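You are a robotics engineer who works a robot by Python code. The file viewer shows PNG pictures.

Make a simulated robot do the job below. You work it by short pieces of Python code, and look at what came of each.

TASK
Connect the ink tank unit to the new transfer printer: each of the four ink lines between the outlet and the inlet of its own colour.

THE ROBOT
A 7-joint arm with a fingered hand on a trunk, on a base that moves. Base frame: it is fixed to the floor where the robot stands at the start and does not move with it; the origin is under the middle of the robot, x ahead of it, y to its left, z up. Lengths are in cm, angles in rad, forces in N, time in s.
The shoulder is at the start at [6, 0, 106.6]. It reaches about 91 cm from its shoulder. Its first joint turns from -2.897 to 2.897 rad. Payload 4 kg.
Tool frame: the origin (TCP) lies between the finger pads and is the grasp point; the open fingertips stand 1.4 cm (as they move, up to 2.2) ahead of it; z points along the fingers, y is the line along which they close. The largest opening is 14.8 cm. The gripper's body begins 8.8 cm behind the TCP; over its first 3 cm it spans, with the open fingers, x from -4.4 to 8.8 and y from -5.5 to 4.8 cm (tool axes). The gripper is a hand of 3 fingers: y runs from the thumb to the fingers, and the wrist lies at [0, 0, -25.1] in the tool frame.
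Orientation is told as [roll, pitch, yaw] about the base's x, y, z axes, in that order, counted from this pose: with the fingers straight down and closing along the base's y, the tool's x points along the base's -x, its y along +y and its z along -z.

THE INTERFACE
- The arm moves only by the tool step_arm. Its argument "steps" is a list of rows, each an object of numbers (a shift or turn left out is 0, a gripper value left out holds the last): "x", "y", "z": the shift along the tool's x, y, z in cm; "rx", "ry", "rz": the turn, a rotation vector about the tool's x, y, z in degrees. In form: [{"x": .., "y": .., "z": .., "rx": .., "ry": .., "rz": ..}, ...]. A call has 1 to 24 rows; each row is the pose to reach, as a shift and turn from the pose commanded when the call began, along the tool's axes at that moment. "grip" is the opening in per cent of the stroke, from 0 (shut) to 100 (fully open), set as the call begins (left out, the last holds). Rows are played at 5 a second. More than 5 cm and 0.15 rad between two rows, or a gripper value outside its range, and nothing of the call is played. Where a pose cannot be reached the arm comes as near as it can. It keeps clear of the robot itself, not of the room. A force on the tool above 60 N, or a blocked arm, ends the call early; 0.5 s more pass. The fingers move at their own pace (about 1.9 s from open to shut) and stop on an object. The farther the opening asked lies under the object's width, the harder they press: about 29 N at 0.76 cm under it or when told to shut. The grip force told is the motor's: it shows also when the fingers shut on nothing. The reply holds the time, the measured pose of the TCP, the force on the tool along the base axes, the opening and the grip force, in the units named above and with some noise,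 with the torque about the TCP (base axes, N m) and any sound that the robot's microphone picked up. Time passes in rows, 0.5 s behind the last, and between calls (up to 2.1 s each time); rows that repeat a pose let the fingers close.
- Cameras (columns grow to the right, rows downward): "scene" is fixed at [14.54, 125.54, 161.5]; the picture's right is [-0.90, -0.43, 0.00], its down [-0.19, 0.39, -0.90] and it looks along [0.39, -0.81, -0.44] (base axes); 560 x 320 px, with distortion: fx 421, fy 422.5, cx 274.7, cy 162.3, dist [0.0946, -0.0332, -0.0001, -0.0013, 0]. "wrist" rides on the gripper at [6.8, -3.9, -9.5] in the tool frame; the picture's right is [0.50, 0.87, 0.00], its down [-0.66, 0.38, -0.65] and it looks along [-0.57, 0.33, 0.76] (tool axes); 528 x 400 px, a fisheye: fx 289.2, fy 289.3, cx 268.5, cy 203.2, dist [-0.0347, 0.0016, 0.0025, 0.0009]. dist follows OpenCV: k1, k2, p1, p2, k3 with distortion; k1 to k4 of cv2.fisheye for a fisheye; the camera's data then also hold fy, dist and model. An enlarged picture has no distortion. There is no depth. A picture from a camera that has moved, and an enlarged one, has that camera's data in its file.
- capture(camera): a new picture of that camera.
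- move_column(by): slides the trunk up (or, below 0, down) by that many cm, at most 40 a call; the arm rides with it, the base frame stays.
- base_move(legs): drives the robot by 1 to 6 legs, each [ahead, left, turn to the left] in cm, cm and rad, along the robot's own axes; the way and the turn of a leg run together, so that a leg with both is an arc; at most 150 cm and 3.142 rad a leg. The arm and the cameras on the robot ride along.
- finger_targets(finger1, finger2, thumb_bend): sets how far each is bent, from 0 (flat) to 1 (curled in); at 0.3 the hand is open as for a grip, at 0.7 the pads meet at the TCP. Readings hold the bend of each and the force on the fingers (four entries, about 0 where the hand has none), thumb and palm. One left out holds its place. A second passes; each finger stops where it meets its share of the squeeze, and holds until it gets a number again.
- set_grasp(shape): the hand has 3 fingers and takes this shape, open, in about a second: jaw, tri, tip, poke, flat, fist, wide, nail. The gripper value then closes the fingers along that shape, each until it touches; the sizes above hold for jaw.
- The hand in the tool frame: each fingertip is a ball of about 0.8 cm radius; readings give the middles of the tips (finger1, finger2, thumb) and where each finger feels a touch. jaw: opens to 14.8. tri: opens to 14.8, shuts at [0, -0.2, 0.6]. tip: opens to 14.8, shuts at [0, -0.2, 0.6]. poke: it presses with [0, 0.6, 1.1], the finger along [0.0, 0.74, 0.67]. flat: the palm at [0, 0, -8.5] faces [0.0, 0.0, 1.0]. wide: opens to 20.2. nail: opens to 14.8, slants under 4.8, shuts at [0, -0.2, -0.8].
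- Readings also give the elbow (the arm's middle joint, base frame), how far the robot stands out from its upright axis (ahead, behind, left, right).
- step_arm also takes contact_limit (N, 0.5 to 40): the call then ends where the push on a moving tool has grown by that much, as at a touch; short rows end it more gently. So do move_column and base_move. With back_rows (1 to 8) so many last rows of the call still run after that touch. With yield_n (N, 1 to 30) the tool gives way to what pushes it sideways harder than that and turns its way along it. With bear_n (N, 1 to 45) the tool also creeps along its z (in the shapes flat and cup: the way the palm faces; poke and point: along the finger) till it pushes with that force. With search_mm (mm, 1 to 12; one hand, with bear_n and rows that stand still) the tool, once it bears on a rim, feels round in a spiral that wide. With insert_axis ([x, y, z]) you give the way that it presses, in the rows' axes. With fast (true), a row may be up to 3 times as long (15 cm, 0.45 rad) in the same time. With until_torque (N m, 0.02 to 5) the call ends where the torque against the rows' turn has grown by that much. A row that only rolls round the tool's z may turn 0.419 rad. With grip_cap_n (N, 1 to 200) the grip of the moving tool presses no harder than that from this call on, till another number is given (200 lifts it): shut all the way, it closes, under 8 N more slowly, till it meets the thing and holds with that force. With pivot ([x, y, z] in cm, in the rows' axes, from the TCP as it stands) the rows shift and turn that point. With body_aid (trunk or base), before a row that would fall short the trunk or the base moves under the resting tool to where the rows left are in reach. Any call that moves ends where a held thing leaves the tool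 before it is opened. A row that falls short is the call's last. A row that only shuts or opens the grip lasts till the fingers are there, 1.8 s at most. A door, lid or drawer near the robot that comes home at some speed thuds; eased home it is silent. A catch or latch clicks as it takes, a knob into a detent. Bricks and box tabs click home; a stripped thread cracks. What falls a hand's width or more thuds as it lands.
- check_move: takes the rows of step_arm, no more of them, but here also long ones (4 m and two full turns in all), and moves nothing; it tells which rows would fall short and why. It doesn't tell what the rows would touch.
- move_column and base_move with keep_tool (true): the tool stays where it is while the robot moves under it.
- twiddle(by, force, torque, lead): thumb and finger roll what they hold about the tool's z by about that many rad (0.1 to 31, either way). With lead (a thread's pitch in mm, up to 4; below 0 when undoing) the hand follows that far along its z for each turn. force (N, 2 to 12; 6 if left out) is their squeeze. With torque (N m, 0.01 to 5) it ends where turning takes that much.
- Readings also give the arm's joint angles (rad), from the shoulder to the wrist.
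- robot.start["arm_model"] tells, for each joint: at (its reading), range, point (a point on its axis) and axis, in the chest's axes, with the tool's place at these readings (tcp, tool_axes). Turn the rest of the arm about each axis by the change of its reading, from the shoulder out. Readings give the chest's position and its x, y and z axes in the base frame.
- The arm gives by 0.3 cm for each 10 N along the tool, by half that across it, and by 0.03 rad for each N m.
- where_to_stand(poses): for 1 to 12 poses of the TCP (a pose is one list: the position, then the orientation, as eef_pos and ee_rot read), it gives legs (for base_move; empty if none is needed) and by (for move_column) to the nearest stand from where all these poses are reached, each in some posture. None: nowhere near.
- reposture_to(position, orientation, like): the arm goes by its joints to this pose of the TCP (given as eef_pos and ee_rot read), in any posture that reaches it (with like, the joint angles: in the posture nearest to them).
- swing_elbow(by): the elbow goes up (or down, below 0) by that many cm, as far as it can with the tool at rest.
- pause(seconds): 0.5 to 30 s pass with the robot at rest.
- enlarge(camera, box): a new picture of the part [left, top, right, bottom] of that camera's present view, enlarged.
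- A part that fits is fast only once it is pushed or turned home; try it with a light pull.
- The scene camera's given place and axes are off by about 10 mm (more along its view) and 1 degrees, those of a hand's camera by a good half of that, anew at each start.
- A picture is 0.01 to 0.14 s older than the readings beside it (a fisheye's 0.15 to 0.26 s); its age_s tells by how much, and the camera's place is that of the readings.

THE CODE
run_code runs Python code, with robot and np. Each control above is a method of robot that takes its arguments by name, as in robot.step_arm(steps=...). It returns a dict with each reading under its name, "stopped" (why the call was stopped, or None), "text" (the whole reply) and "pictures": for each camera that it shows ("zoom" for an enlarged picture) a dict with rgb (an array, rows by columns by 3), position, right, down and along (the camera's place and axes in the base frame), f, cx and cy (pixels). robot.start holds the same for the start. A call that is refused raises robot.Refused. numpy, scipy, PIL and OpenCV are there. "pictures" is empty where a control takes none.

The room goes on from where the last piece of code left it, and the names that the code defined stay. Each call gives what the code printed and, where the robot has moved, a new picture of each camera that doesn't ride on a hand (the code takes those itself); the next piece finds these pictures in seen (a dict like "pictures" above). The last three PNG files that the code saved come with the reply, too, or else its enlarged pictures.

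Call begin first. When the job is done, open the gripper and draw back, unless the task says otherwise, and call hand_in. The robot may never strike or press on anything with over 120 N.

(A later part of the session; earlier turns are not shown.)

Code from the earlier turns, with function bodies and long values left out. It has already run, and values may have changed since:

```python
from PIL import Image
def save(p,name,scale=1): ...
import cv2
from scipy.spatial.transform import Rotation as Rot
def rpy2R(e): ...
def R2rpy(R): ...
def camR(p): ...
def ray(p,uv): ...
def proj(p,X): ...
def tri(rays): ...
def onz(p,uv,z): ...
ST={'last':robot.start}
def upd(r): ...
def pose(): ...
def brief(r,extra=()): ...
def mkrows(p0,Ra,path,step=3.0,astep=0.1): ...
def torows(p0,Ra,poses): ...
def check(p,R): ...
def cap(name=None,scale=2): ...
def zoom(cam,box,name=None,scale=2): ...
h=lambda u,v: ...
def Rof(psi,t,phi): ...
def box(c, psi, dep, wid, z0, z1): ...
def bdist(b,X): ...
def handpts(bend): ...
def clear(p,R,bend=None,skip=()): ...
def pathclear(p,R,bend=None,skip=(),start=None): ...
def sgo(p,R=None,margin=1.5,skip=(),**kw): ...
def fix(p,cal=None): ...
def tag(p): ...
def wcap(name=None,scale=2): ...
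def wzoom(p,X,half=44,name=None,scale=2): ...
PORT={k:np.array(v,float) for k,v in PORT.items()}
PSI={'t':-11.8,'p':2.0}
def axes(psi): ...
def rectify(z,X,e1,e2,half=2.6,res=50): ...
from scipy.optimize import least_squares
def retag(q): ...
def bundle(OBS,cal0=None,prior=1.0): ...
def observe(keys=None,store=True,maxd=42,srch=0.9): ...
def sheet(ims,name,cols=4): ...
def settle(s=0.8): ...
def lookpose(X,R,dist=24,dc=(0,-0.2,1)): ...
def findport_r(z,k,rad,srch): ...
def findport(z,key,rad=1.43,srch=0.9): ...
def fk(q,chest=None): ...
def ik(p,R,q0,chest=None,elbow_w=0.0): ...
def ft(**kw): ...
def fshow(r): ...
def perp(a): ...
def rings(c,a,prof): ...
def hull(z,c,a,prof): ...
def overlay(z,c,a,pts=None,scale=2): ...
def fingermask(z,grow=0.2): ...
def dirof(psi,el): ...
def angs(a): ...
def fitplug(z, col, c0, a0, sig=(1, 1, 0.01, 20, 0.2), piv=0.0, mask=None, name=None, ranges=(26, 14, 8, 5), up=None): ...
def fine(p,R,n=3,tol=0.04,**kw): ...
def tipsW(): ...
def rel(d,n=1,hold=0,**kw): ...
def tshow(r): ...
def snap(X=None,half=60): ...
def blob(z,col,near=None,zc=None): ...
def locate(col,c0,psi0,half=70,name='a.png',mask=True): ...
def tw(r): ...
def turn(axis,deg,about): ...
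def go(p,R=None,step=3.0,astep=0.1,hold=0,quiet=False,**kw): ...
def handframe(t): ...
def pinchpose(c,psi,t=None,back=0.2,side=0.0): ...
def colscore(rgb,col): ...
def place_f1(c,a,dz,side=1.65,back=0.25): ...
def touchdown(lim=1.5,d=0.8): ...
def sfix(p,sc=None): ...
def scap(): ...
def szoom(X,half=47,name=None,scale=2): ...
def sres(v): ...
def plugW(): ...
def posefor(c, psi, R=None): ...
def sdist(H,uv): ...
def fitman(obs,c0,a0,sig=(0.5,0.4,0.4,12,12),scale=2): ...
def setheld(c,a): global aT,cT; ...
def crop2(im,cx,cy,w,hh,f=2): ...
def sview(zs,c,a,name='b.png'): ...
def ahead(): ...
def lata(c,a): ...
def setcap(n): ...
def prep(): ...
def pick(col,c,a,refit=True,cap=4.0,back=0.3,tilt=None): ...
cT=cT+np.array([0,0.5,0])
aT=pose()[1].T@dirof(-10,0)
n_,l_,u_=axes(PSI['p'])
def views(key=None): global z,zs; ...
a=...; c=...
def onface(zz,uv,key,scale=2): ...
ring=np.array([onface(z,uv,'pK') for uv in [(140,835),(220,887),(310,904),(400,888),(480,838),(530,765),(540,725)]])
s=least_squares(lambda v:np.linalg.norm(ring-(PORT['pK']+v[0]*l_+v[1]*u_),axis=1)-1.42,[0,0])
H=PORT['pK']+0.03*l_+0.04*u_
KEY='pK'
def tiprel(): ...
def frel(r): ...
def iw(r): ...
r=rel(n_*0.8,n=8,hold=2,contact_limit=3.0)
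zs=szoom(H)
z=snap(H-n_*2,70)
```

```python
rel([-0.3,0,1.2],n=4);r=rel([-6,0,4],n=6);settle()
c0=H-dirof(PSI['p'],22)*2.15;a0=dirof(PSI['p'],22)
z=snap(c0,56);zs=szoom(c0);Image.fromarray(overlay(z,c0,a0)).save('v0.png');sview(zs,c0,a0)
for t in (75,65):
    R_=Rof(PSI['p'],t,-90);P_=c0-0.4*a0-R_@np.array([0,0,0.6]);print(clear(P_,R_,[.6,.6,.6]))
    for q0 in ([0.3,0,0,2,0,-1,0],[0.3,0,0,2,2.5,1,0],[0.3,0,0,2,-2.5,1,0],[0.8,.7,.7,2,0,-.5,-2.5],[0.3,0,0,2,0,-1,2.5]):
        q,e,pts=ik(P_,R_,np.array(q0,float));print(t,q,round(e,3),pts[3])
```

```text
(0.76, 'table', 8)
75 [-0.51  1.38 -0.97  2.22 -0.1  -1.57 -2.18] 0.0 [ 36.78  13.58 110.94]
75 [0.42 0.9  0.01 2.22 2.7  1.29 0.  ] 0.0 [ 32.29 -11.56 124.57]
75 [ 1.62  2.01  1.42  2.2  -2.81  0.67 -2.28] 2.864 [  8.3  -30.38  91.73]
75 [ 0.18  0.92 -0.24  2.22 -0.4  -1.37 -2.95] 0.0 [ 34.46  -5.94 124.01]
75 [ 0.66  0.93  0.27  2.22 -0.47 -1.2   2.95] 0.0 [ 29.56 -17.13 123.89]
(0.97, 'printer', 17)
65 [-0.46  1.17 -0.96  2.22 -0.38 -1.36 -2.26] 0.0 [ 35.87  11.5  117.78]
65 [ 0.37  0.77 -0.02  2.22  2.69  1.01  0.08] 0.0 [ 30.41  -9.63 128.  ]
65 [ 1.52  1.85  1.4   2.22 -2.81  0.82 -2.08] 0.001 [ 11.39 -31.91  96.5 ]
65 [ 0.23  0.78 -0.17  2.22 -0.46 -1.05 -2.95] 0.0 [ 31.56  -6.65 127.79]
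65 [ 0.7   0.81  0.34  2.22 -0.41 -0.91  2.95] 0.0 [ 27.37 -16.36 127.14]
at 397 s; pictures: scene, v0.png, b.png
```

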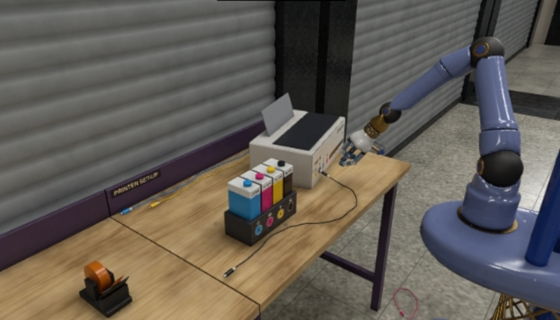

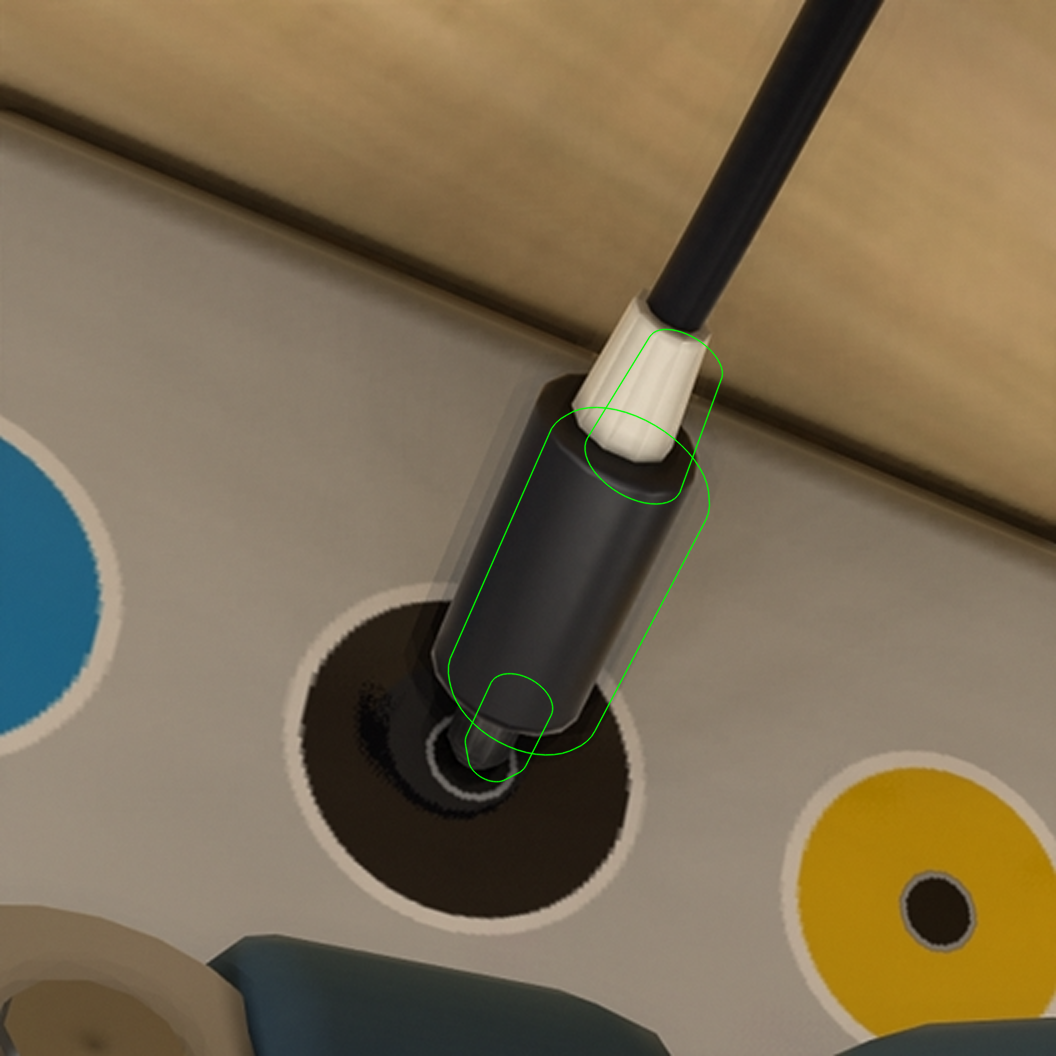

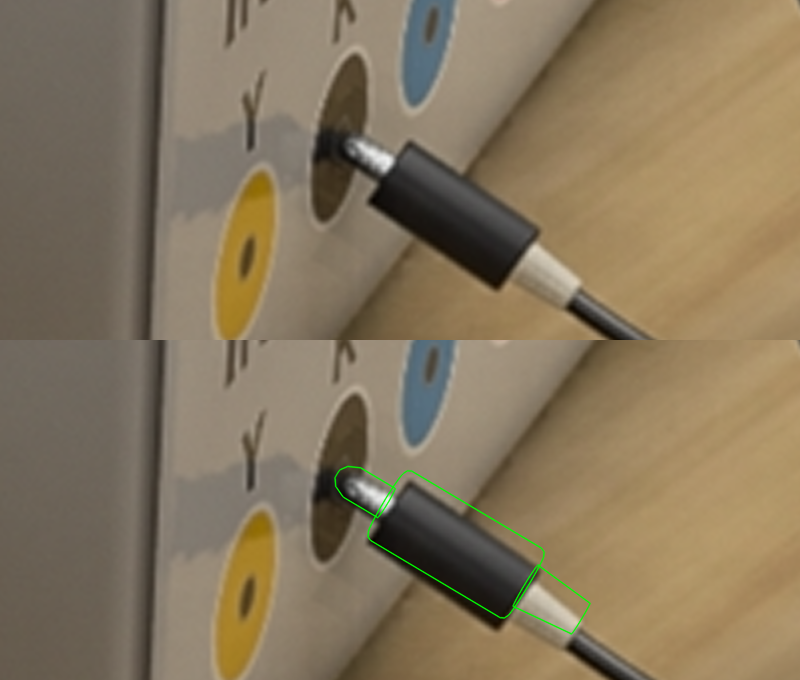

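```python
zs2=zs
c0,a0=fitman([(z,'R',[(640,297),(572,405),(579,430),(610,455),(640,462),(662,459),(675,443),(710,338)],2),(z,'B',[(545,385),(570,375),(500,490),(432,655),(443,688),(510,732),(545,735),(578,720),(640,590),(696,470)],2)],c0,a0)
print(c0+a0*2.23-PORT['pK'],proj(zs,[c0])*4-proj(zs,[H-dirof(PSI['p'],22)*2.15])*4)
r=sgo([50,-12,104],quiet=True)
setcap(200);upd(robot.set_grasp(shape='tip'));upd(robot.step_arm(steps=[{}]*6,grip=24))
R_=Rof(PSI['p'],60,-90)
q,e,pts=ik(np.array([52,-12,102.]),R_,np.array([0.37,0.5,0,2.3,2.69,0.8,0.08]));print(q,e)
r=upd(robot.reposture_to(position=[52,-12,102],orientation=[float(x) for x in R2rpy(R_)],like=[float(x) for x in q]));brief(r,['joint angles','elbow','fingertips'])
R_=Rof(PSI['p'],72,-90);TRI=np.array([0,0,0.6]);PG=c0-0.35*a0-R_@TRI
print(clear(PG,R_))
r=sgo(PG+[-1,0,5],R_);r=fine(PG+[0,0,2.5],R_);print(r['joint angles'])
z=snap(c0,70);Image.fromarray(overlay(z,c0,a0)).save('v0.png');zs=szoom(c0,name='b.png')
```

```text
fit [ 61.45 -12.52  85.71] [ 0.93 26.9 ] dx [-0.13  0.17 -0.08  0.71  4.91] rms 0.42 sd [0.14 0.04 0.16 0.63 1.6 ]
[-0.09 -0.17  0.12] [[8.41 3.24]]
[ 0.45  0.09 -0.03  2.48  2.28  0.59  0.5 ] 9.426607204539474e-05
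t 405.9 pos [52.09, -12.06, 101.95] rot [-1.047, -0.005, 1.598] F [0.0, 0.8, -0.4] open 3.52 gf 0.0 stop None ('joint angles', [0.565, 0.093, 0.086, 2.473, 2.279, 0.586, 0.499]) ('elbow', [11.74, -3.32, 139.66]) ('fingertips', [[2.25, 1.29, 0.59], [-2.31, 1.26, 0.56], [-0.01, -2.63, 0.57]])
(0.89, 'table', 8)
t 407.3 pos [59.37, -12.43, 90.67] rot [-1.256, 0.002, 1.604] F [0.5, -0.4, 0.4] open 3.52 gf 0.1 stop None
[0.464, 0.784, 0.056, 2.248, 2.677, 1.14, 0.012]
at 409 s; pictures: scene, v0.png, b.png
```

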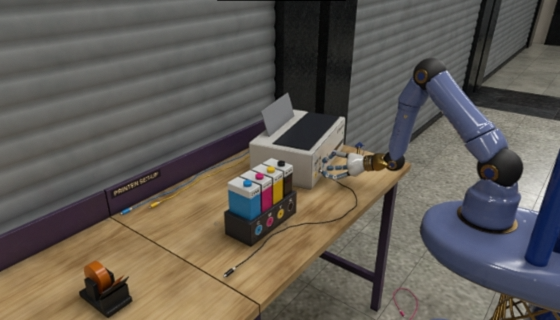

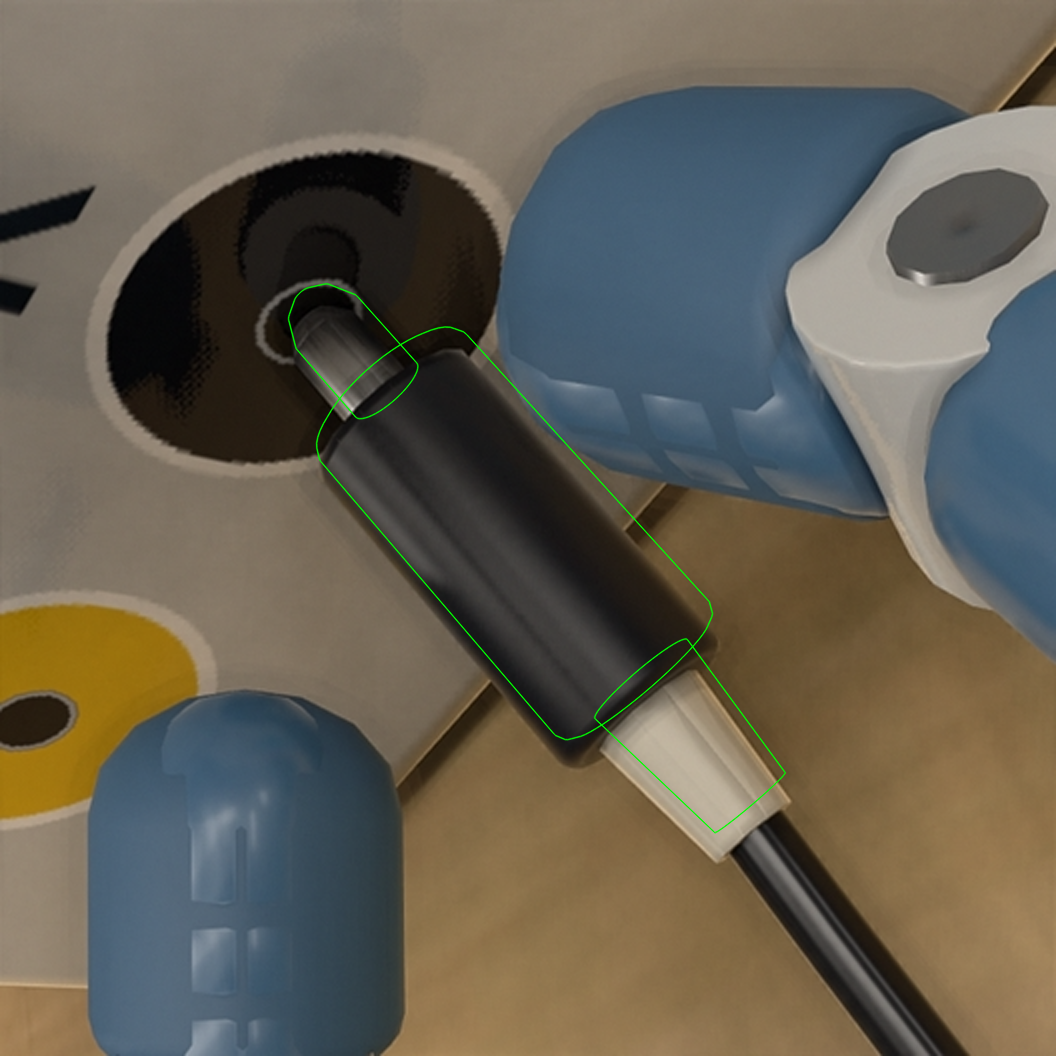

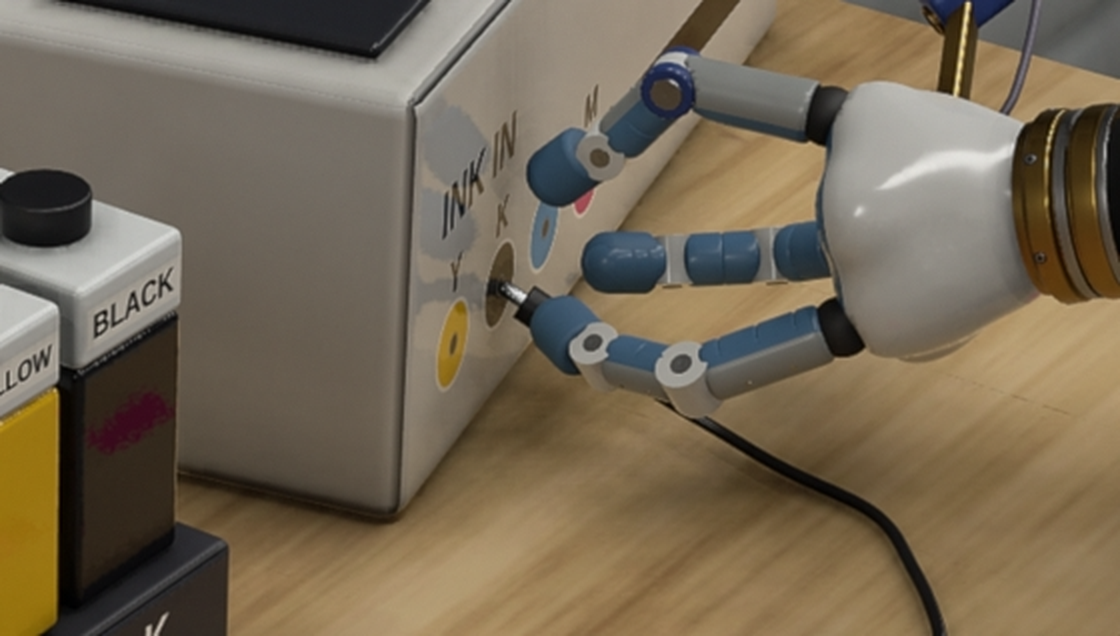

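```python
c0,a0=fitman([(z,'R',[(602,748),(720,862),(790,802),(700,672)],2),(z,'B',[(320,462),(430,600),(562,760),(585,766),(717,645),(600,500),(468,352)],2),(z,'P',[(300,365),(345,418),(400,355),(345,308)],2)],c0,a0)
print(c0+a0*2.23-PORT['pK'])
def t3(r): print('open',r['opening'],r['fingertips'],'ff',[r['finger forces'][i] for i in (0,1,4)],'gf',r['gripper_force'],r.get('touch'),r.get('mean force'),r['stopped'])
PG=c0-0.3*a0-R_@TRI
go(PG,R_,step=0.5,quiet=True);fine(PG,R_);t3(settle(0.5));print(pose()[0]-PG)
ims=[snap(c0,70)['rgb']]
r=upd(robot.step_arm(steps=[{}]*6,grip=15));t3(r);ims.append(snap(c0,70)['rgb'])
r=upd(robot.step_arm(steps=[{}]*12,grip=0,grip_cap_n=6.0));t3(r);ims.append(snap(c0,70)['rgb'])
t3(settle(1.5));ims.append(snap(c0,70)['rgb'])
sheet(ims,'a.png',2);zs=szoom(c0,name='b.png')
```

```text
fit [ 61.27 -12.49  85.7 ] [-0.08 27.45] dx [-0.16 -0.04  0.08  0.9   0.55] rms 0.46 sd [0.02 0.07 0.1  2.61 4.1 ]
[-0.28 -0.17  0.14]
open 3.52 [[2.25, 1.29, 0.59], [-2.31, 1.26, 0.56], [-0.01, -2.63, 0.57]] ff [0.0, 0.1, 0.1] gf 0.0 None [0.11, 0.27, 0.06] None
[-0.03 -0.09 -0.2 ]
open 2.39 [[1.68, 0.97, 0.59], [-1.63, 1.02, 0.6], [0.04, -1.93, 0.6]] ff [0.0, 0.0, 0.0] gf 0.1 None [0.01, -0.07, 0.07] None
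open 1.27 [[1.05, 0.62, 0.53], [-1.26, 0.74, 0.54], [0.05, -1.12, 0.55]] ff [4.7, 4.9, 3.1] gf 6.1 [[0.5, 0.66, 0.55], [-0.78, 0.68, 0.46], [-0.01, -0.7, 0.93]] [-0.11, 0.11, 0.83] None
open 1.22 [[1.08, 0.64, 0.7], [-1.19, 0.66, 0.54], [-0.01, -1.03, 0.49]] ff [4.8, 5.2, 3.4] gf 6.3 [[0.56, 0.62, 0.59], [-0.71, 0.68, 0.51], [0.06, -0.71, 0.91]] [-0.05, -0.13, 1.07] None
at 420 s; pictures: scene, a.png, b.png
```

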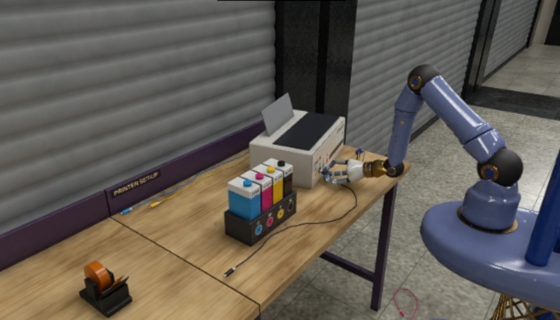

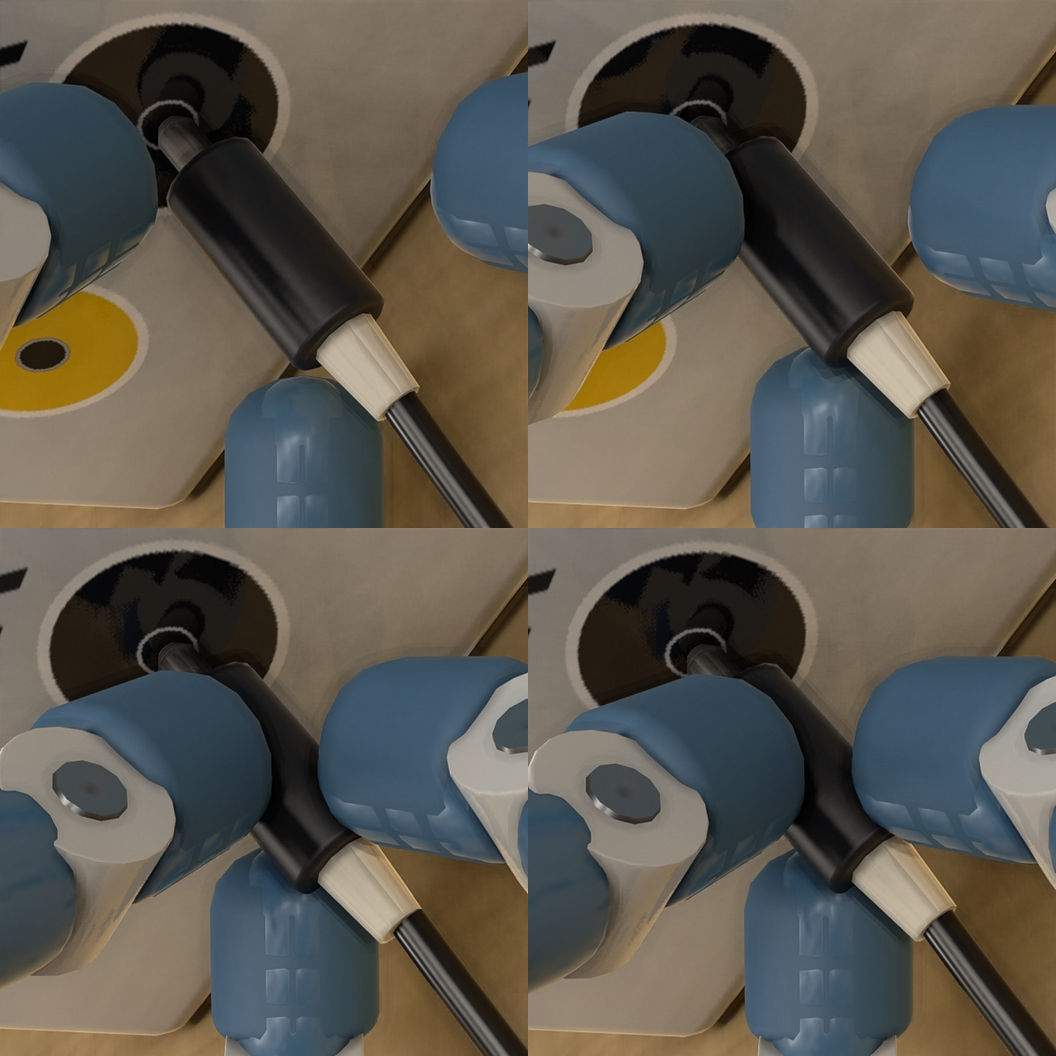

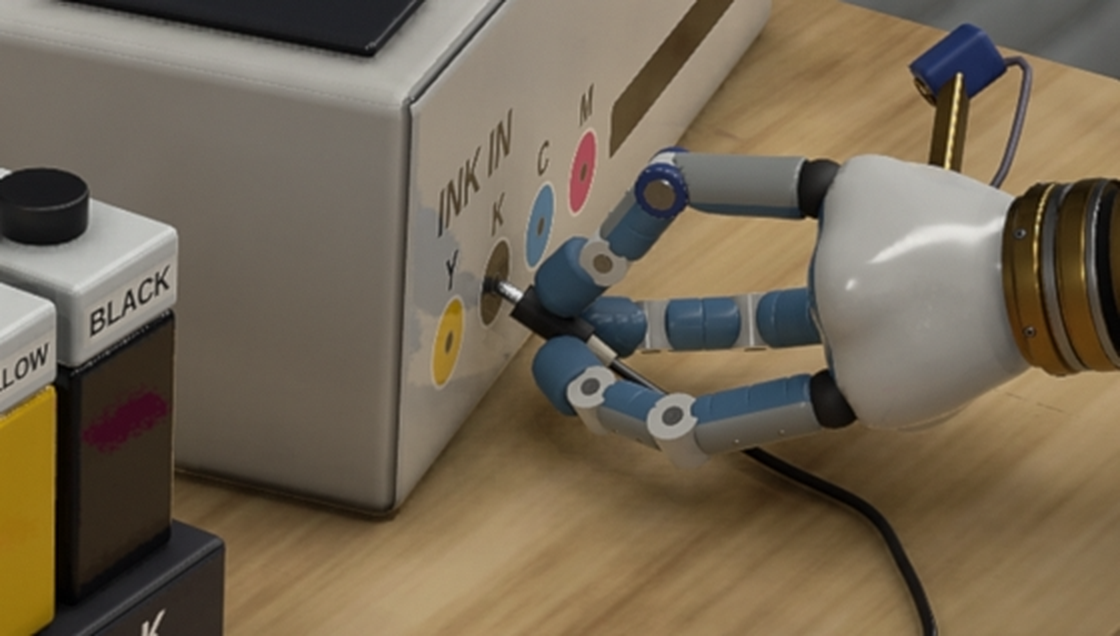

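```python
z=snap(c0,70)
tipX=PORT['pK']+np.array([0.0,-0.1,0.0]);a1=dirof(1.7,26);c1=tipX-a1*2.23
c1,a1=fitman([(z,'R',[(2*(848-528),2*(866-528)),(2*(917-528),2*(942-528)),(2*(948-528),2*(912-528)),(2*(890-528),2*(838-528))],2),(z,'B',[(2*(790-528),2*(835-528)),(2*(833-528),2*(888-528)),(2*(780-528),2*(666-528)),(2*(815-528),2*(712-528)),(2*(848-528),2*(755-528))],2),(zs,'B',[(512,313),(530,285)],1.5),(zs,'end',(611,358),1.5)],c1,a1)
setheld(c1,a1);Image.fromarray(overlay(z,c1,a1)).save('v0.png')
H=PORT['pK']+np.array([0,-0.1,0.02]);iw(settle(0.5))
tipT=cT+aT*2.1
P,R=pose();piv=P+R@tipT;Pe,Re=posefor(c1,PSI['p']);rv=Rot.from_matrix(Re@R.T).as_rotvec();print(np.degrees(rv))
for f in (0.33,0.66,1.0):
    Rf=Rot.from_rotvec(rv*f).as_matrix()@R
    r=go(piv-Rf@tipT,Rf,astep=0.025,quiet=True,hold=2);iw(r)
z=snap(plugW()[0]+n_,70);Image.fromarray(overlay(z,*plugW())).save('v1.png');zs=szoom(H);sview(zs,*plugW())
```

```text
fit [ 61.55 -12.54  85.63] [ 0.4  27.57] dx [0.02 0.06 0.   1.16 1.58] rms 1.92 sd [0.03 0.04 0.06 1.36 1.92]
in hand [-0.02 -0.41  1.09] [ 0.02 -0.72  0.7 ]
tip [-0.01 -0.1   0.05] F [0.2  0.35 1.2 ] ff [5.4, 5.6, 3.4] [[1.08, 0.64, 0.7], [-0.01, -1.03, 0.49]] None []
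[-0.51 27.57  1.29]
tip [ 0.06 -0.02  0.08] F [-0.47 -0.17  0.19] ff [5.5, 5.8, 1.4] [[1.11, 0.67, 0.48], [-0.01, -1.03, 0.49]] None []
tip [-0.03 -0.05 -0.02] F [-1.03 -0.03 -0.17] ff [4.4, 4.4, 0.8] [[1.02, 0.65, 0.45], [-0.03, -0.87, 0.4]] None []
tip [ 0.05 -0.22  0.17] F [-0.07 -0.3  -0.15] ff [5.1, 5.3, 0.4] [[1.02, 0.65, 0.45], [-0.02, -1.02, 0.45]] None []
at 427 s; pictures: scene, v0.png, v1.png, b.png
```

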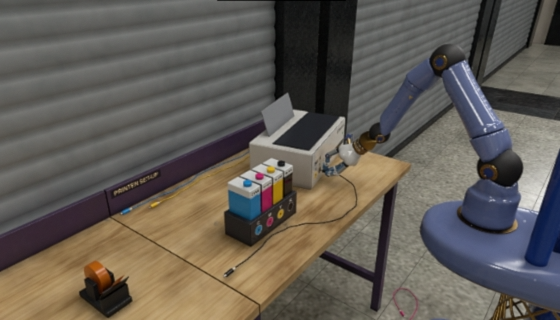

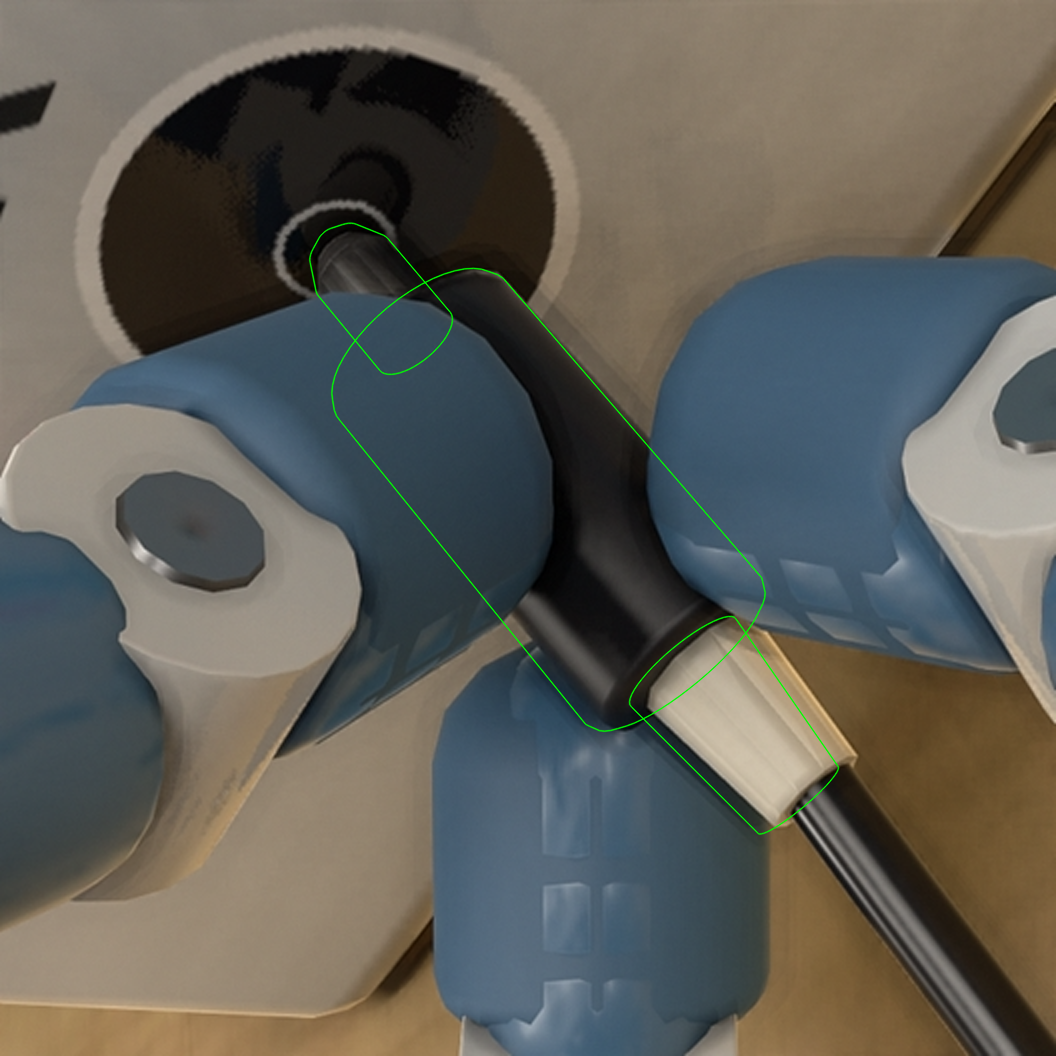

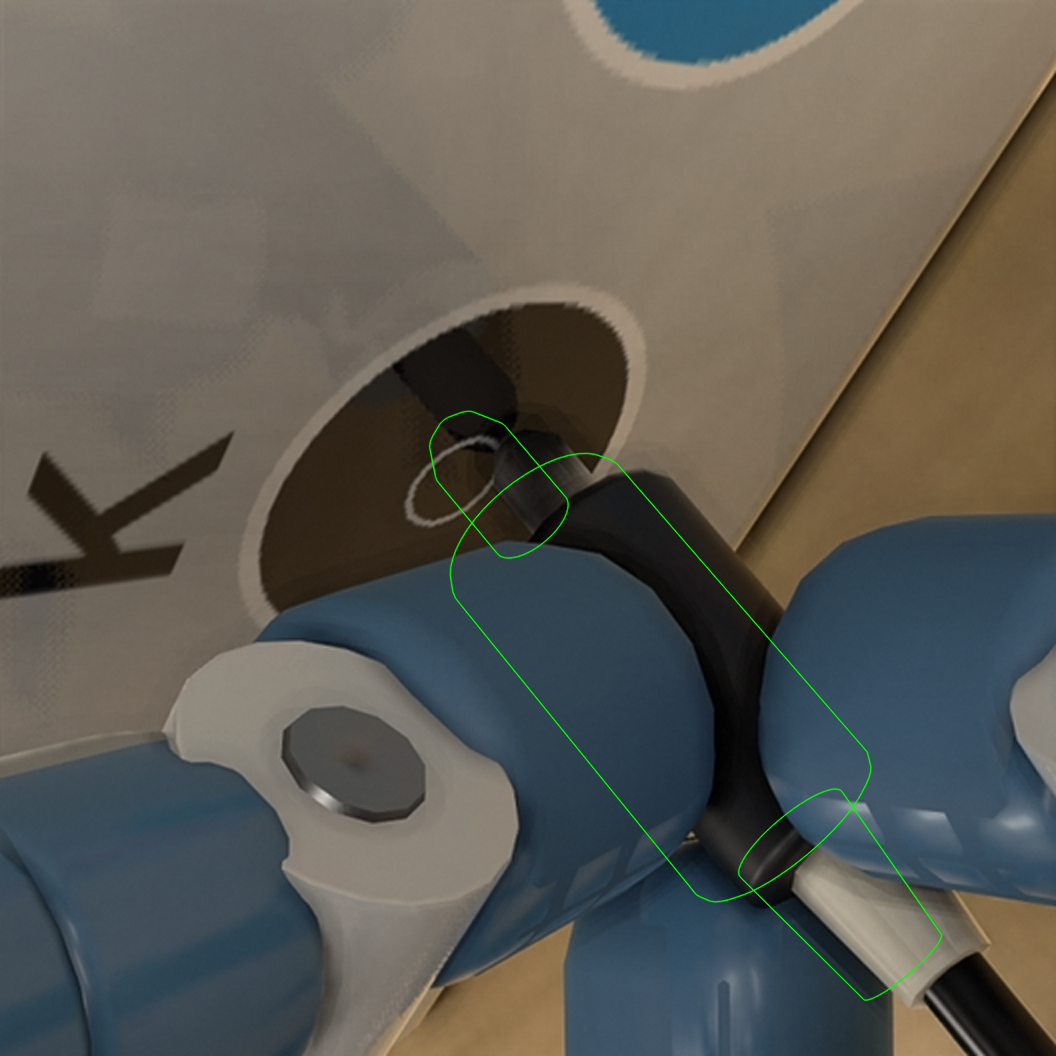

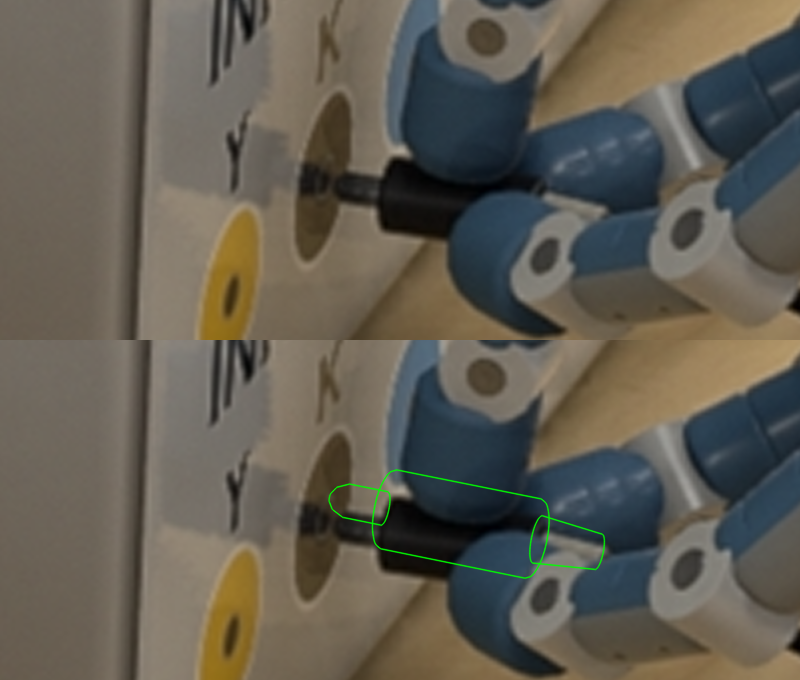

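```python
SV={}
def sview(zs,c,a,name='b.png'):
    im=overlay(zs,c,a,scale=4);u=proj(zs,[c+a])[0]*4
    cx=int(np.clip(u[0],400,im.shape[1]-400));cy=int(np.clip(u[1],170,im.shape[0]-170));SV['o']=np.array([cx-400,cy-170])
    raw=cv2.resize(np.asarray(zs['rgb']).astype(np.uint8),None,fx=4,fy=4,interpolation=cv2.INTER_CUBIC)
    Image.fromarray(np.vstack([crop2(raw,cx,cy,400,170),crop2(im,cx,cy,400,170)])).save(name)
def sv(L): return (np.array(L,float)+SV['o']+.5)/2-.5
sview(zs,*plugW())
c,a=fitman([(z,'P',[(497,450),(520,432),(555,432),(590,475),(532,535),(497,490)],2),(z,'B',[(632,471),(668,478),(730,548),(783,610),(695,835),(752,903)],2),(z,'R',[(795,878),(915,1005),(990,942),(958,895)],2),
(zs,'tip',sv((335,186)),2),(zs,'B',sv([(391,158),(384,233),(440,237)]),2)],*plugW())
setheld(c,a);Image.fromarray(overlay(z,c,a)).save('v0.png');sview(zs,c,a)
print('hole by wrist',onface(z,(452,481),'pK')-PORT['pK'],'tip',c+a*2.23-PORT['pK'],ahead())
```

```text
fit [ 61.19 -12.66  86.39] [ 1.34 -1.08] dx [-0.17 -0.04 -0.41 -0.01 -0.79] rms 0.47 sd [0.03 0.05 0.07 1.04 1.32]
in hand [-0.06 -0.    1.27] [ 0.02 -0.71  0.71]
hole by wrist [-0.    0.15 -0.06] tip [-0.12 -0.28 -0.24] (1.25, 18)
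at 427 s; pictures: v0.png, b.png
```

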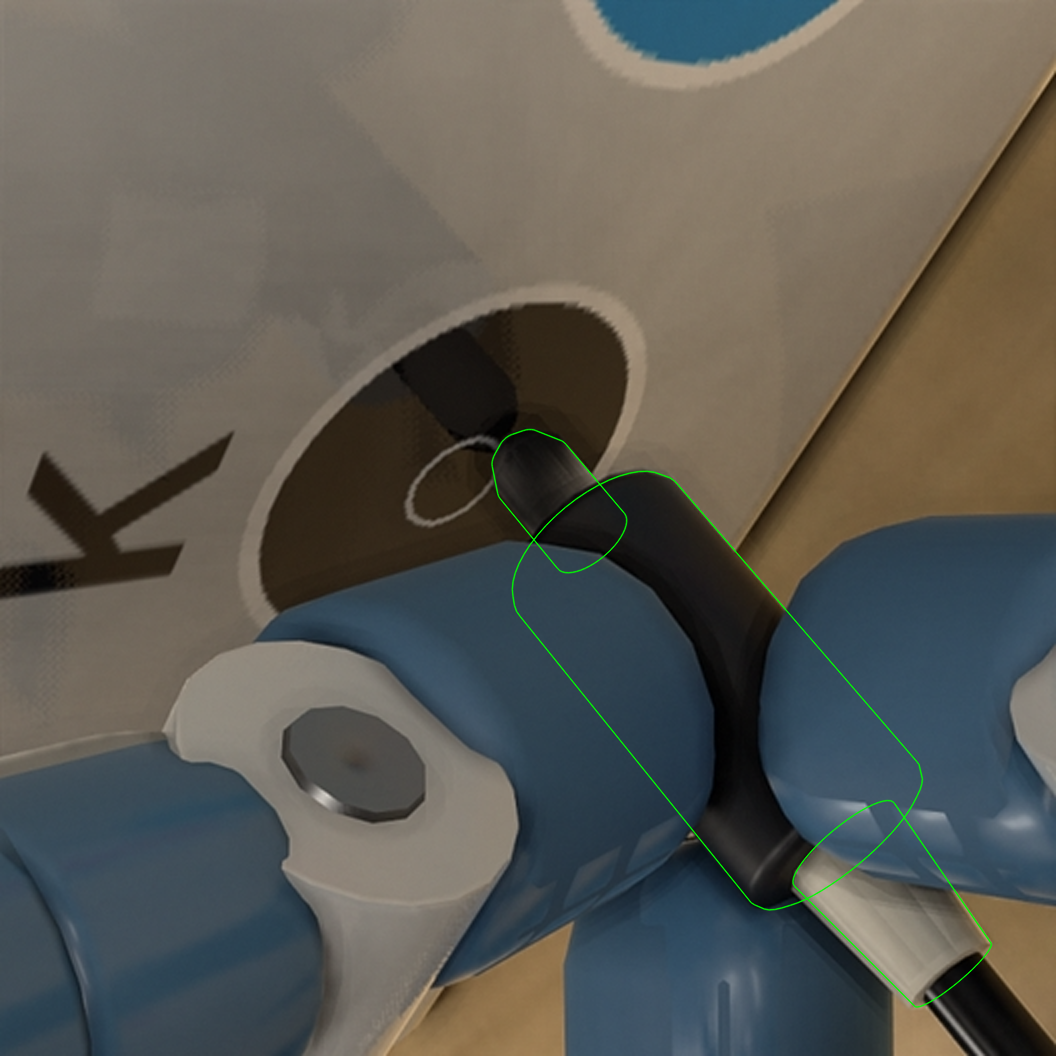

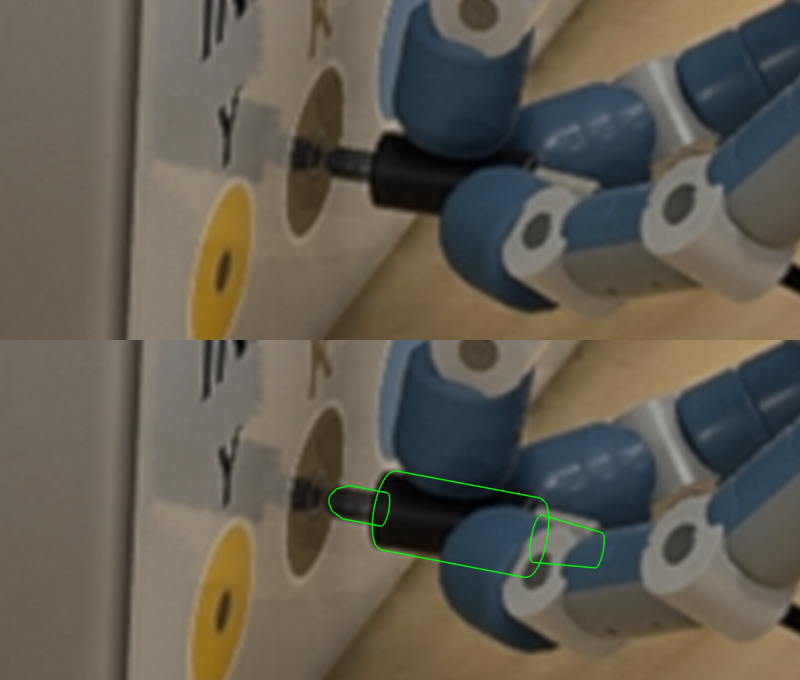

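```python
H=PORT['pK']+np.array([0,0.12,-0.04])
def micro(depth,lat=0.0,up=0.0,n=4,tol=0.035,log=False,**kw):
    nn,l,u=axes(PSI[KEY[0]])
    for i in range(n):
        e=np.array([depth,lat,up])-tiprel()
        if np.abs(e[1:]).max()<tol and abs(e[0])<0.07:break
        r=rel(e[0]*nn+e[1]*l+e[2]*u,n=max(1,int(np.linalg.norm(e)/0.15)),hold=3,**kw)
        if log: iw(r)
        if r['stopped']:break
    return ST['last']
micro(-0.35,-0.4,-0.2,n=1,log=True);micro(-0.2,log=True)
iw(settle(0.5))
def views():
    global z,zs
    c,a=plugW();z=snap(c+a*1.2,50);Image.fromarray(overlay(z,c,a)).save('v0.png');zs=szoom(c+a);sview(zs,c,a)
views()
```

```text
tip [-0.36 -0.31 -0.24] F [ 0.13  0.16 -0.1 ] ff [3.6, 3.5, 1.2] [[1.0, 0.52, 0.38], [-0.01, -0.88, 0.34]] None []
tip [-0.18 -0.03  0.07] F [ 0.11 -0.   -0.26] ff [4.3, 4.2, 1.0] [[1.01, 0.47, 0.53], [-0.06, -0.9, 0.46]] None []
tip [-0.26 -0.05 -0.12] F [-0.23 -0.24 -0.16] ff [4.3, 4.3, 0.8] [[1.01, 0.47, 0.53], [-0.06, -0.9, 0.46]] None []
tip [-0.18 -0.01 -0.08] F [ 0.14  0.06 -0.08] ff [5.3, 5.1, 0.6] [[1.01, 0.47, 0.53], [-0.06, -0.9, 0.46]] None []
tip [-0.26  0.04  0.01] F [ 0.02 -0.1  -0.13] ff [5.2, 5.0, 0.7] [[1.01, 0.47, 0.53], [-0.06, -0.9, 0.46]] None []
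tip [-0.26  0.04  0.01] F [ 0.33 -0.02 -0.27] ff [5.2, 5.0, 0.7] [[1.01, 0.47, 0.53], [-0.06, -0.9, 0.46]] None []
at 433 s; pictures: scene, v0.png, b.png
```

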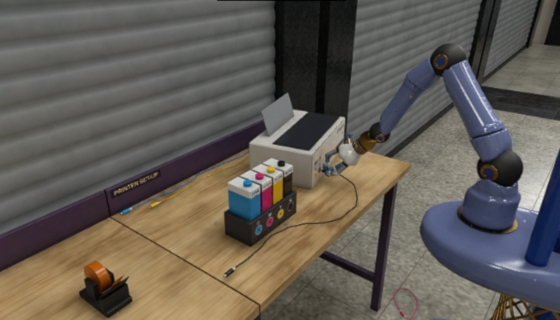

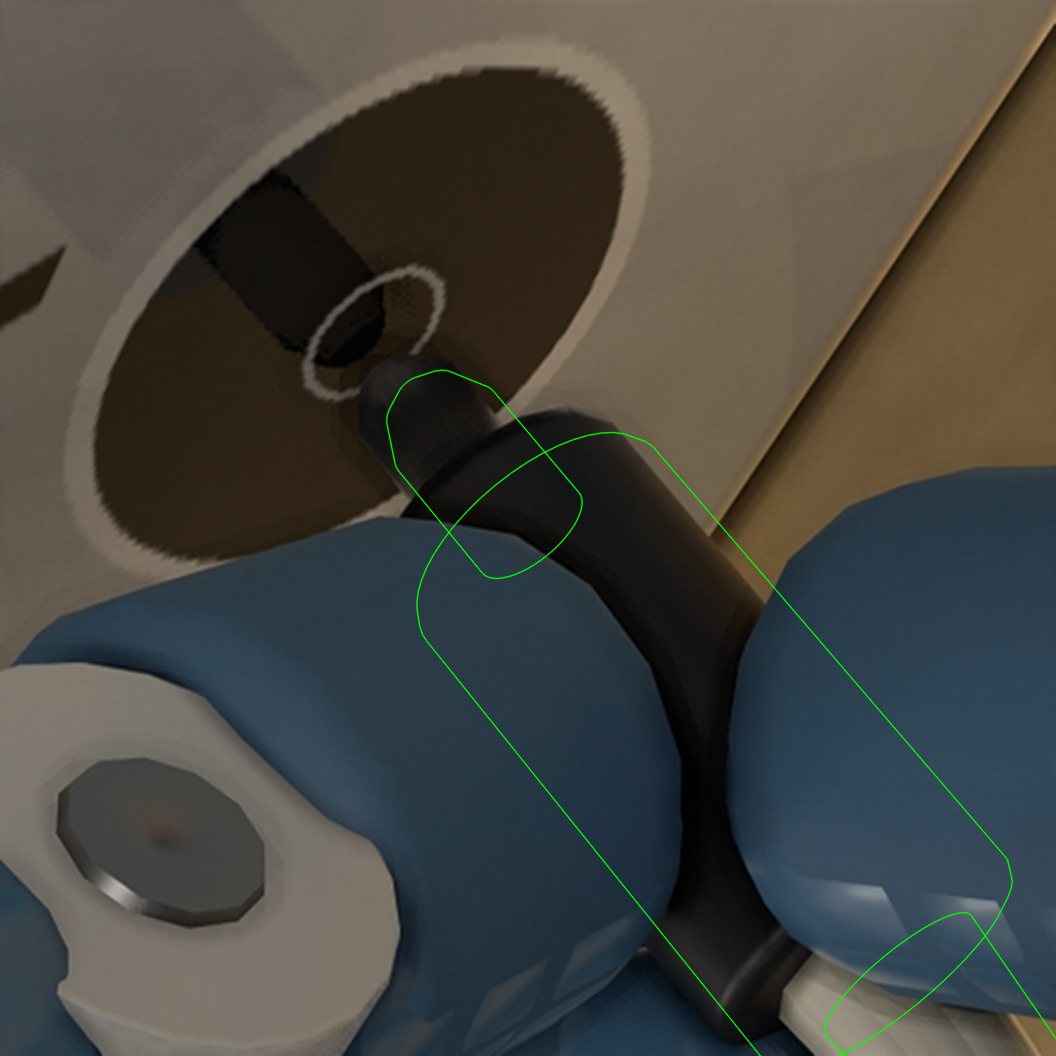

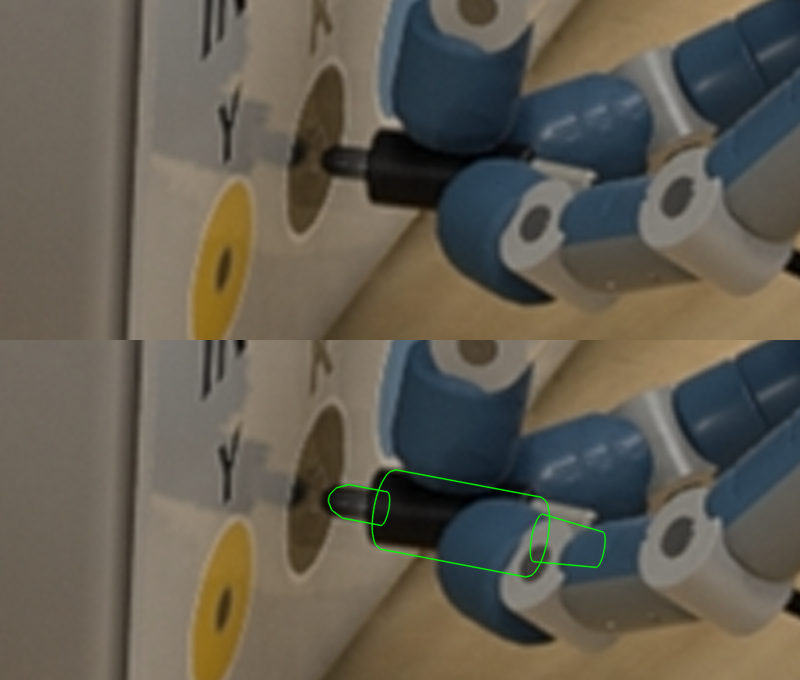

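```python
f1=onface(z,(370,355),'pK')-onface(z,(374,333),'pK');f2=onface(zs,sv((312,157)),'pK')-onface(zs,sv((316,150)),'pK');print(f1,f2)
c,a=plugW();Hs=onface(z,(374,333),'pK');print(Hs-PORT['pK'])
c,a=fitman([(z,'P',[(362,385),(385,360),(415,353),(445,358),(495,410),(410,495),(362,430)],2),(z,'B',[(545,408),(580,409),(612,425),(700,525),(765,598),(648,945),(722,1035)],2),(zs,'tip',sv((323,160)),2),(zs,'B',sv([(382,129),(370,200),(430,207)]),2)],c,a)
setheld(c,a);H=Hs;print(tiprel())
micro(-0.15);iw(ST['last'])
for d in [0.0,0.15,0.3,0.45]:
    r=micro(d,n=1,contact_limit=3.0);iw(r)
    if r['stopped'] or frel(r)[0]<-2.5:break
views()
```

```text
[-0.    0.13 -0.05] [-0.01  0.19 -0.04]
[-0.    0.05  0.05]
fit [ 61.22 -12.23  86.72] [ 3.03 -4.34] dx [ 0.18  0.01  0.12 -1.68 -3.27] rms 0.54 sd [0.04 0.04 0.06 0.85 1.17]
in hand [-0.04 -0.22  1.31] [-0.01 -0.66  0.75]
[-0.09  0.16 -0.09]
tip [-0.11  0.03  0.02] F [ 0.35 -0.24 -0.13] ff [5.4, 5.3, 0.5] [[0.82, 0.54, 0.47], [-0.06, -0.9, 0.46]] None []
tip [-0.1   0.06  0.01] F [-0.21 -0.37 -0.18] ff [4.0, 3.8, 1.2] [[1.03, 0.44, 0.37], [-0.06, -0.9, 0.46]] None []
tip [ 0.24 -0.01  0.1 ] F [-1.25  0.29 -0.01] ff [4.7, 4.7, 1.2] [[0.93, 0.47, 0.54], [0.0, -0.94, 0.26]] None []
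tip [ 0.28 -0.2  -0.11] F [-2.55  0.01  0.48] ff [4.9, 5.1, 1.1] [[0.99, 0.62, 0.53], [-0.03, -0.78, 0.29]] None []
at 437 s; pictures: scene, v0.png, b.png
```

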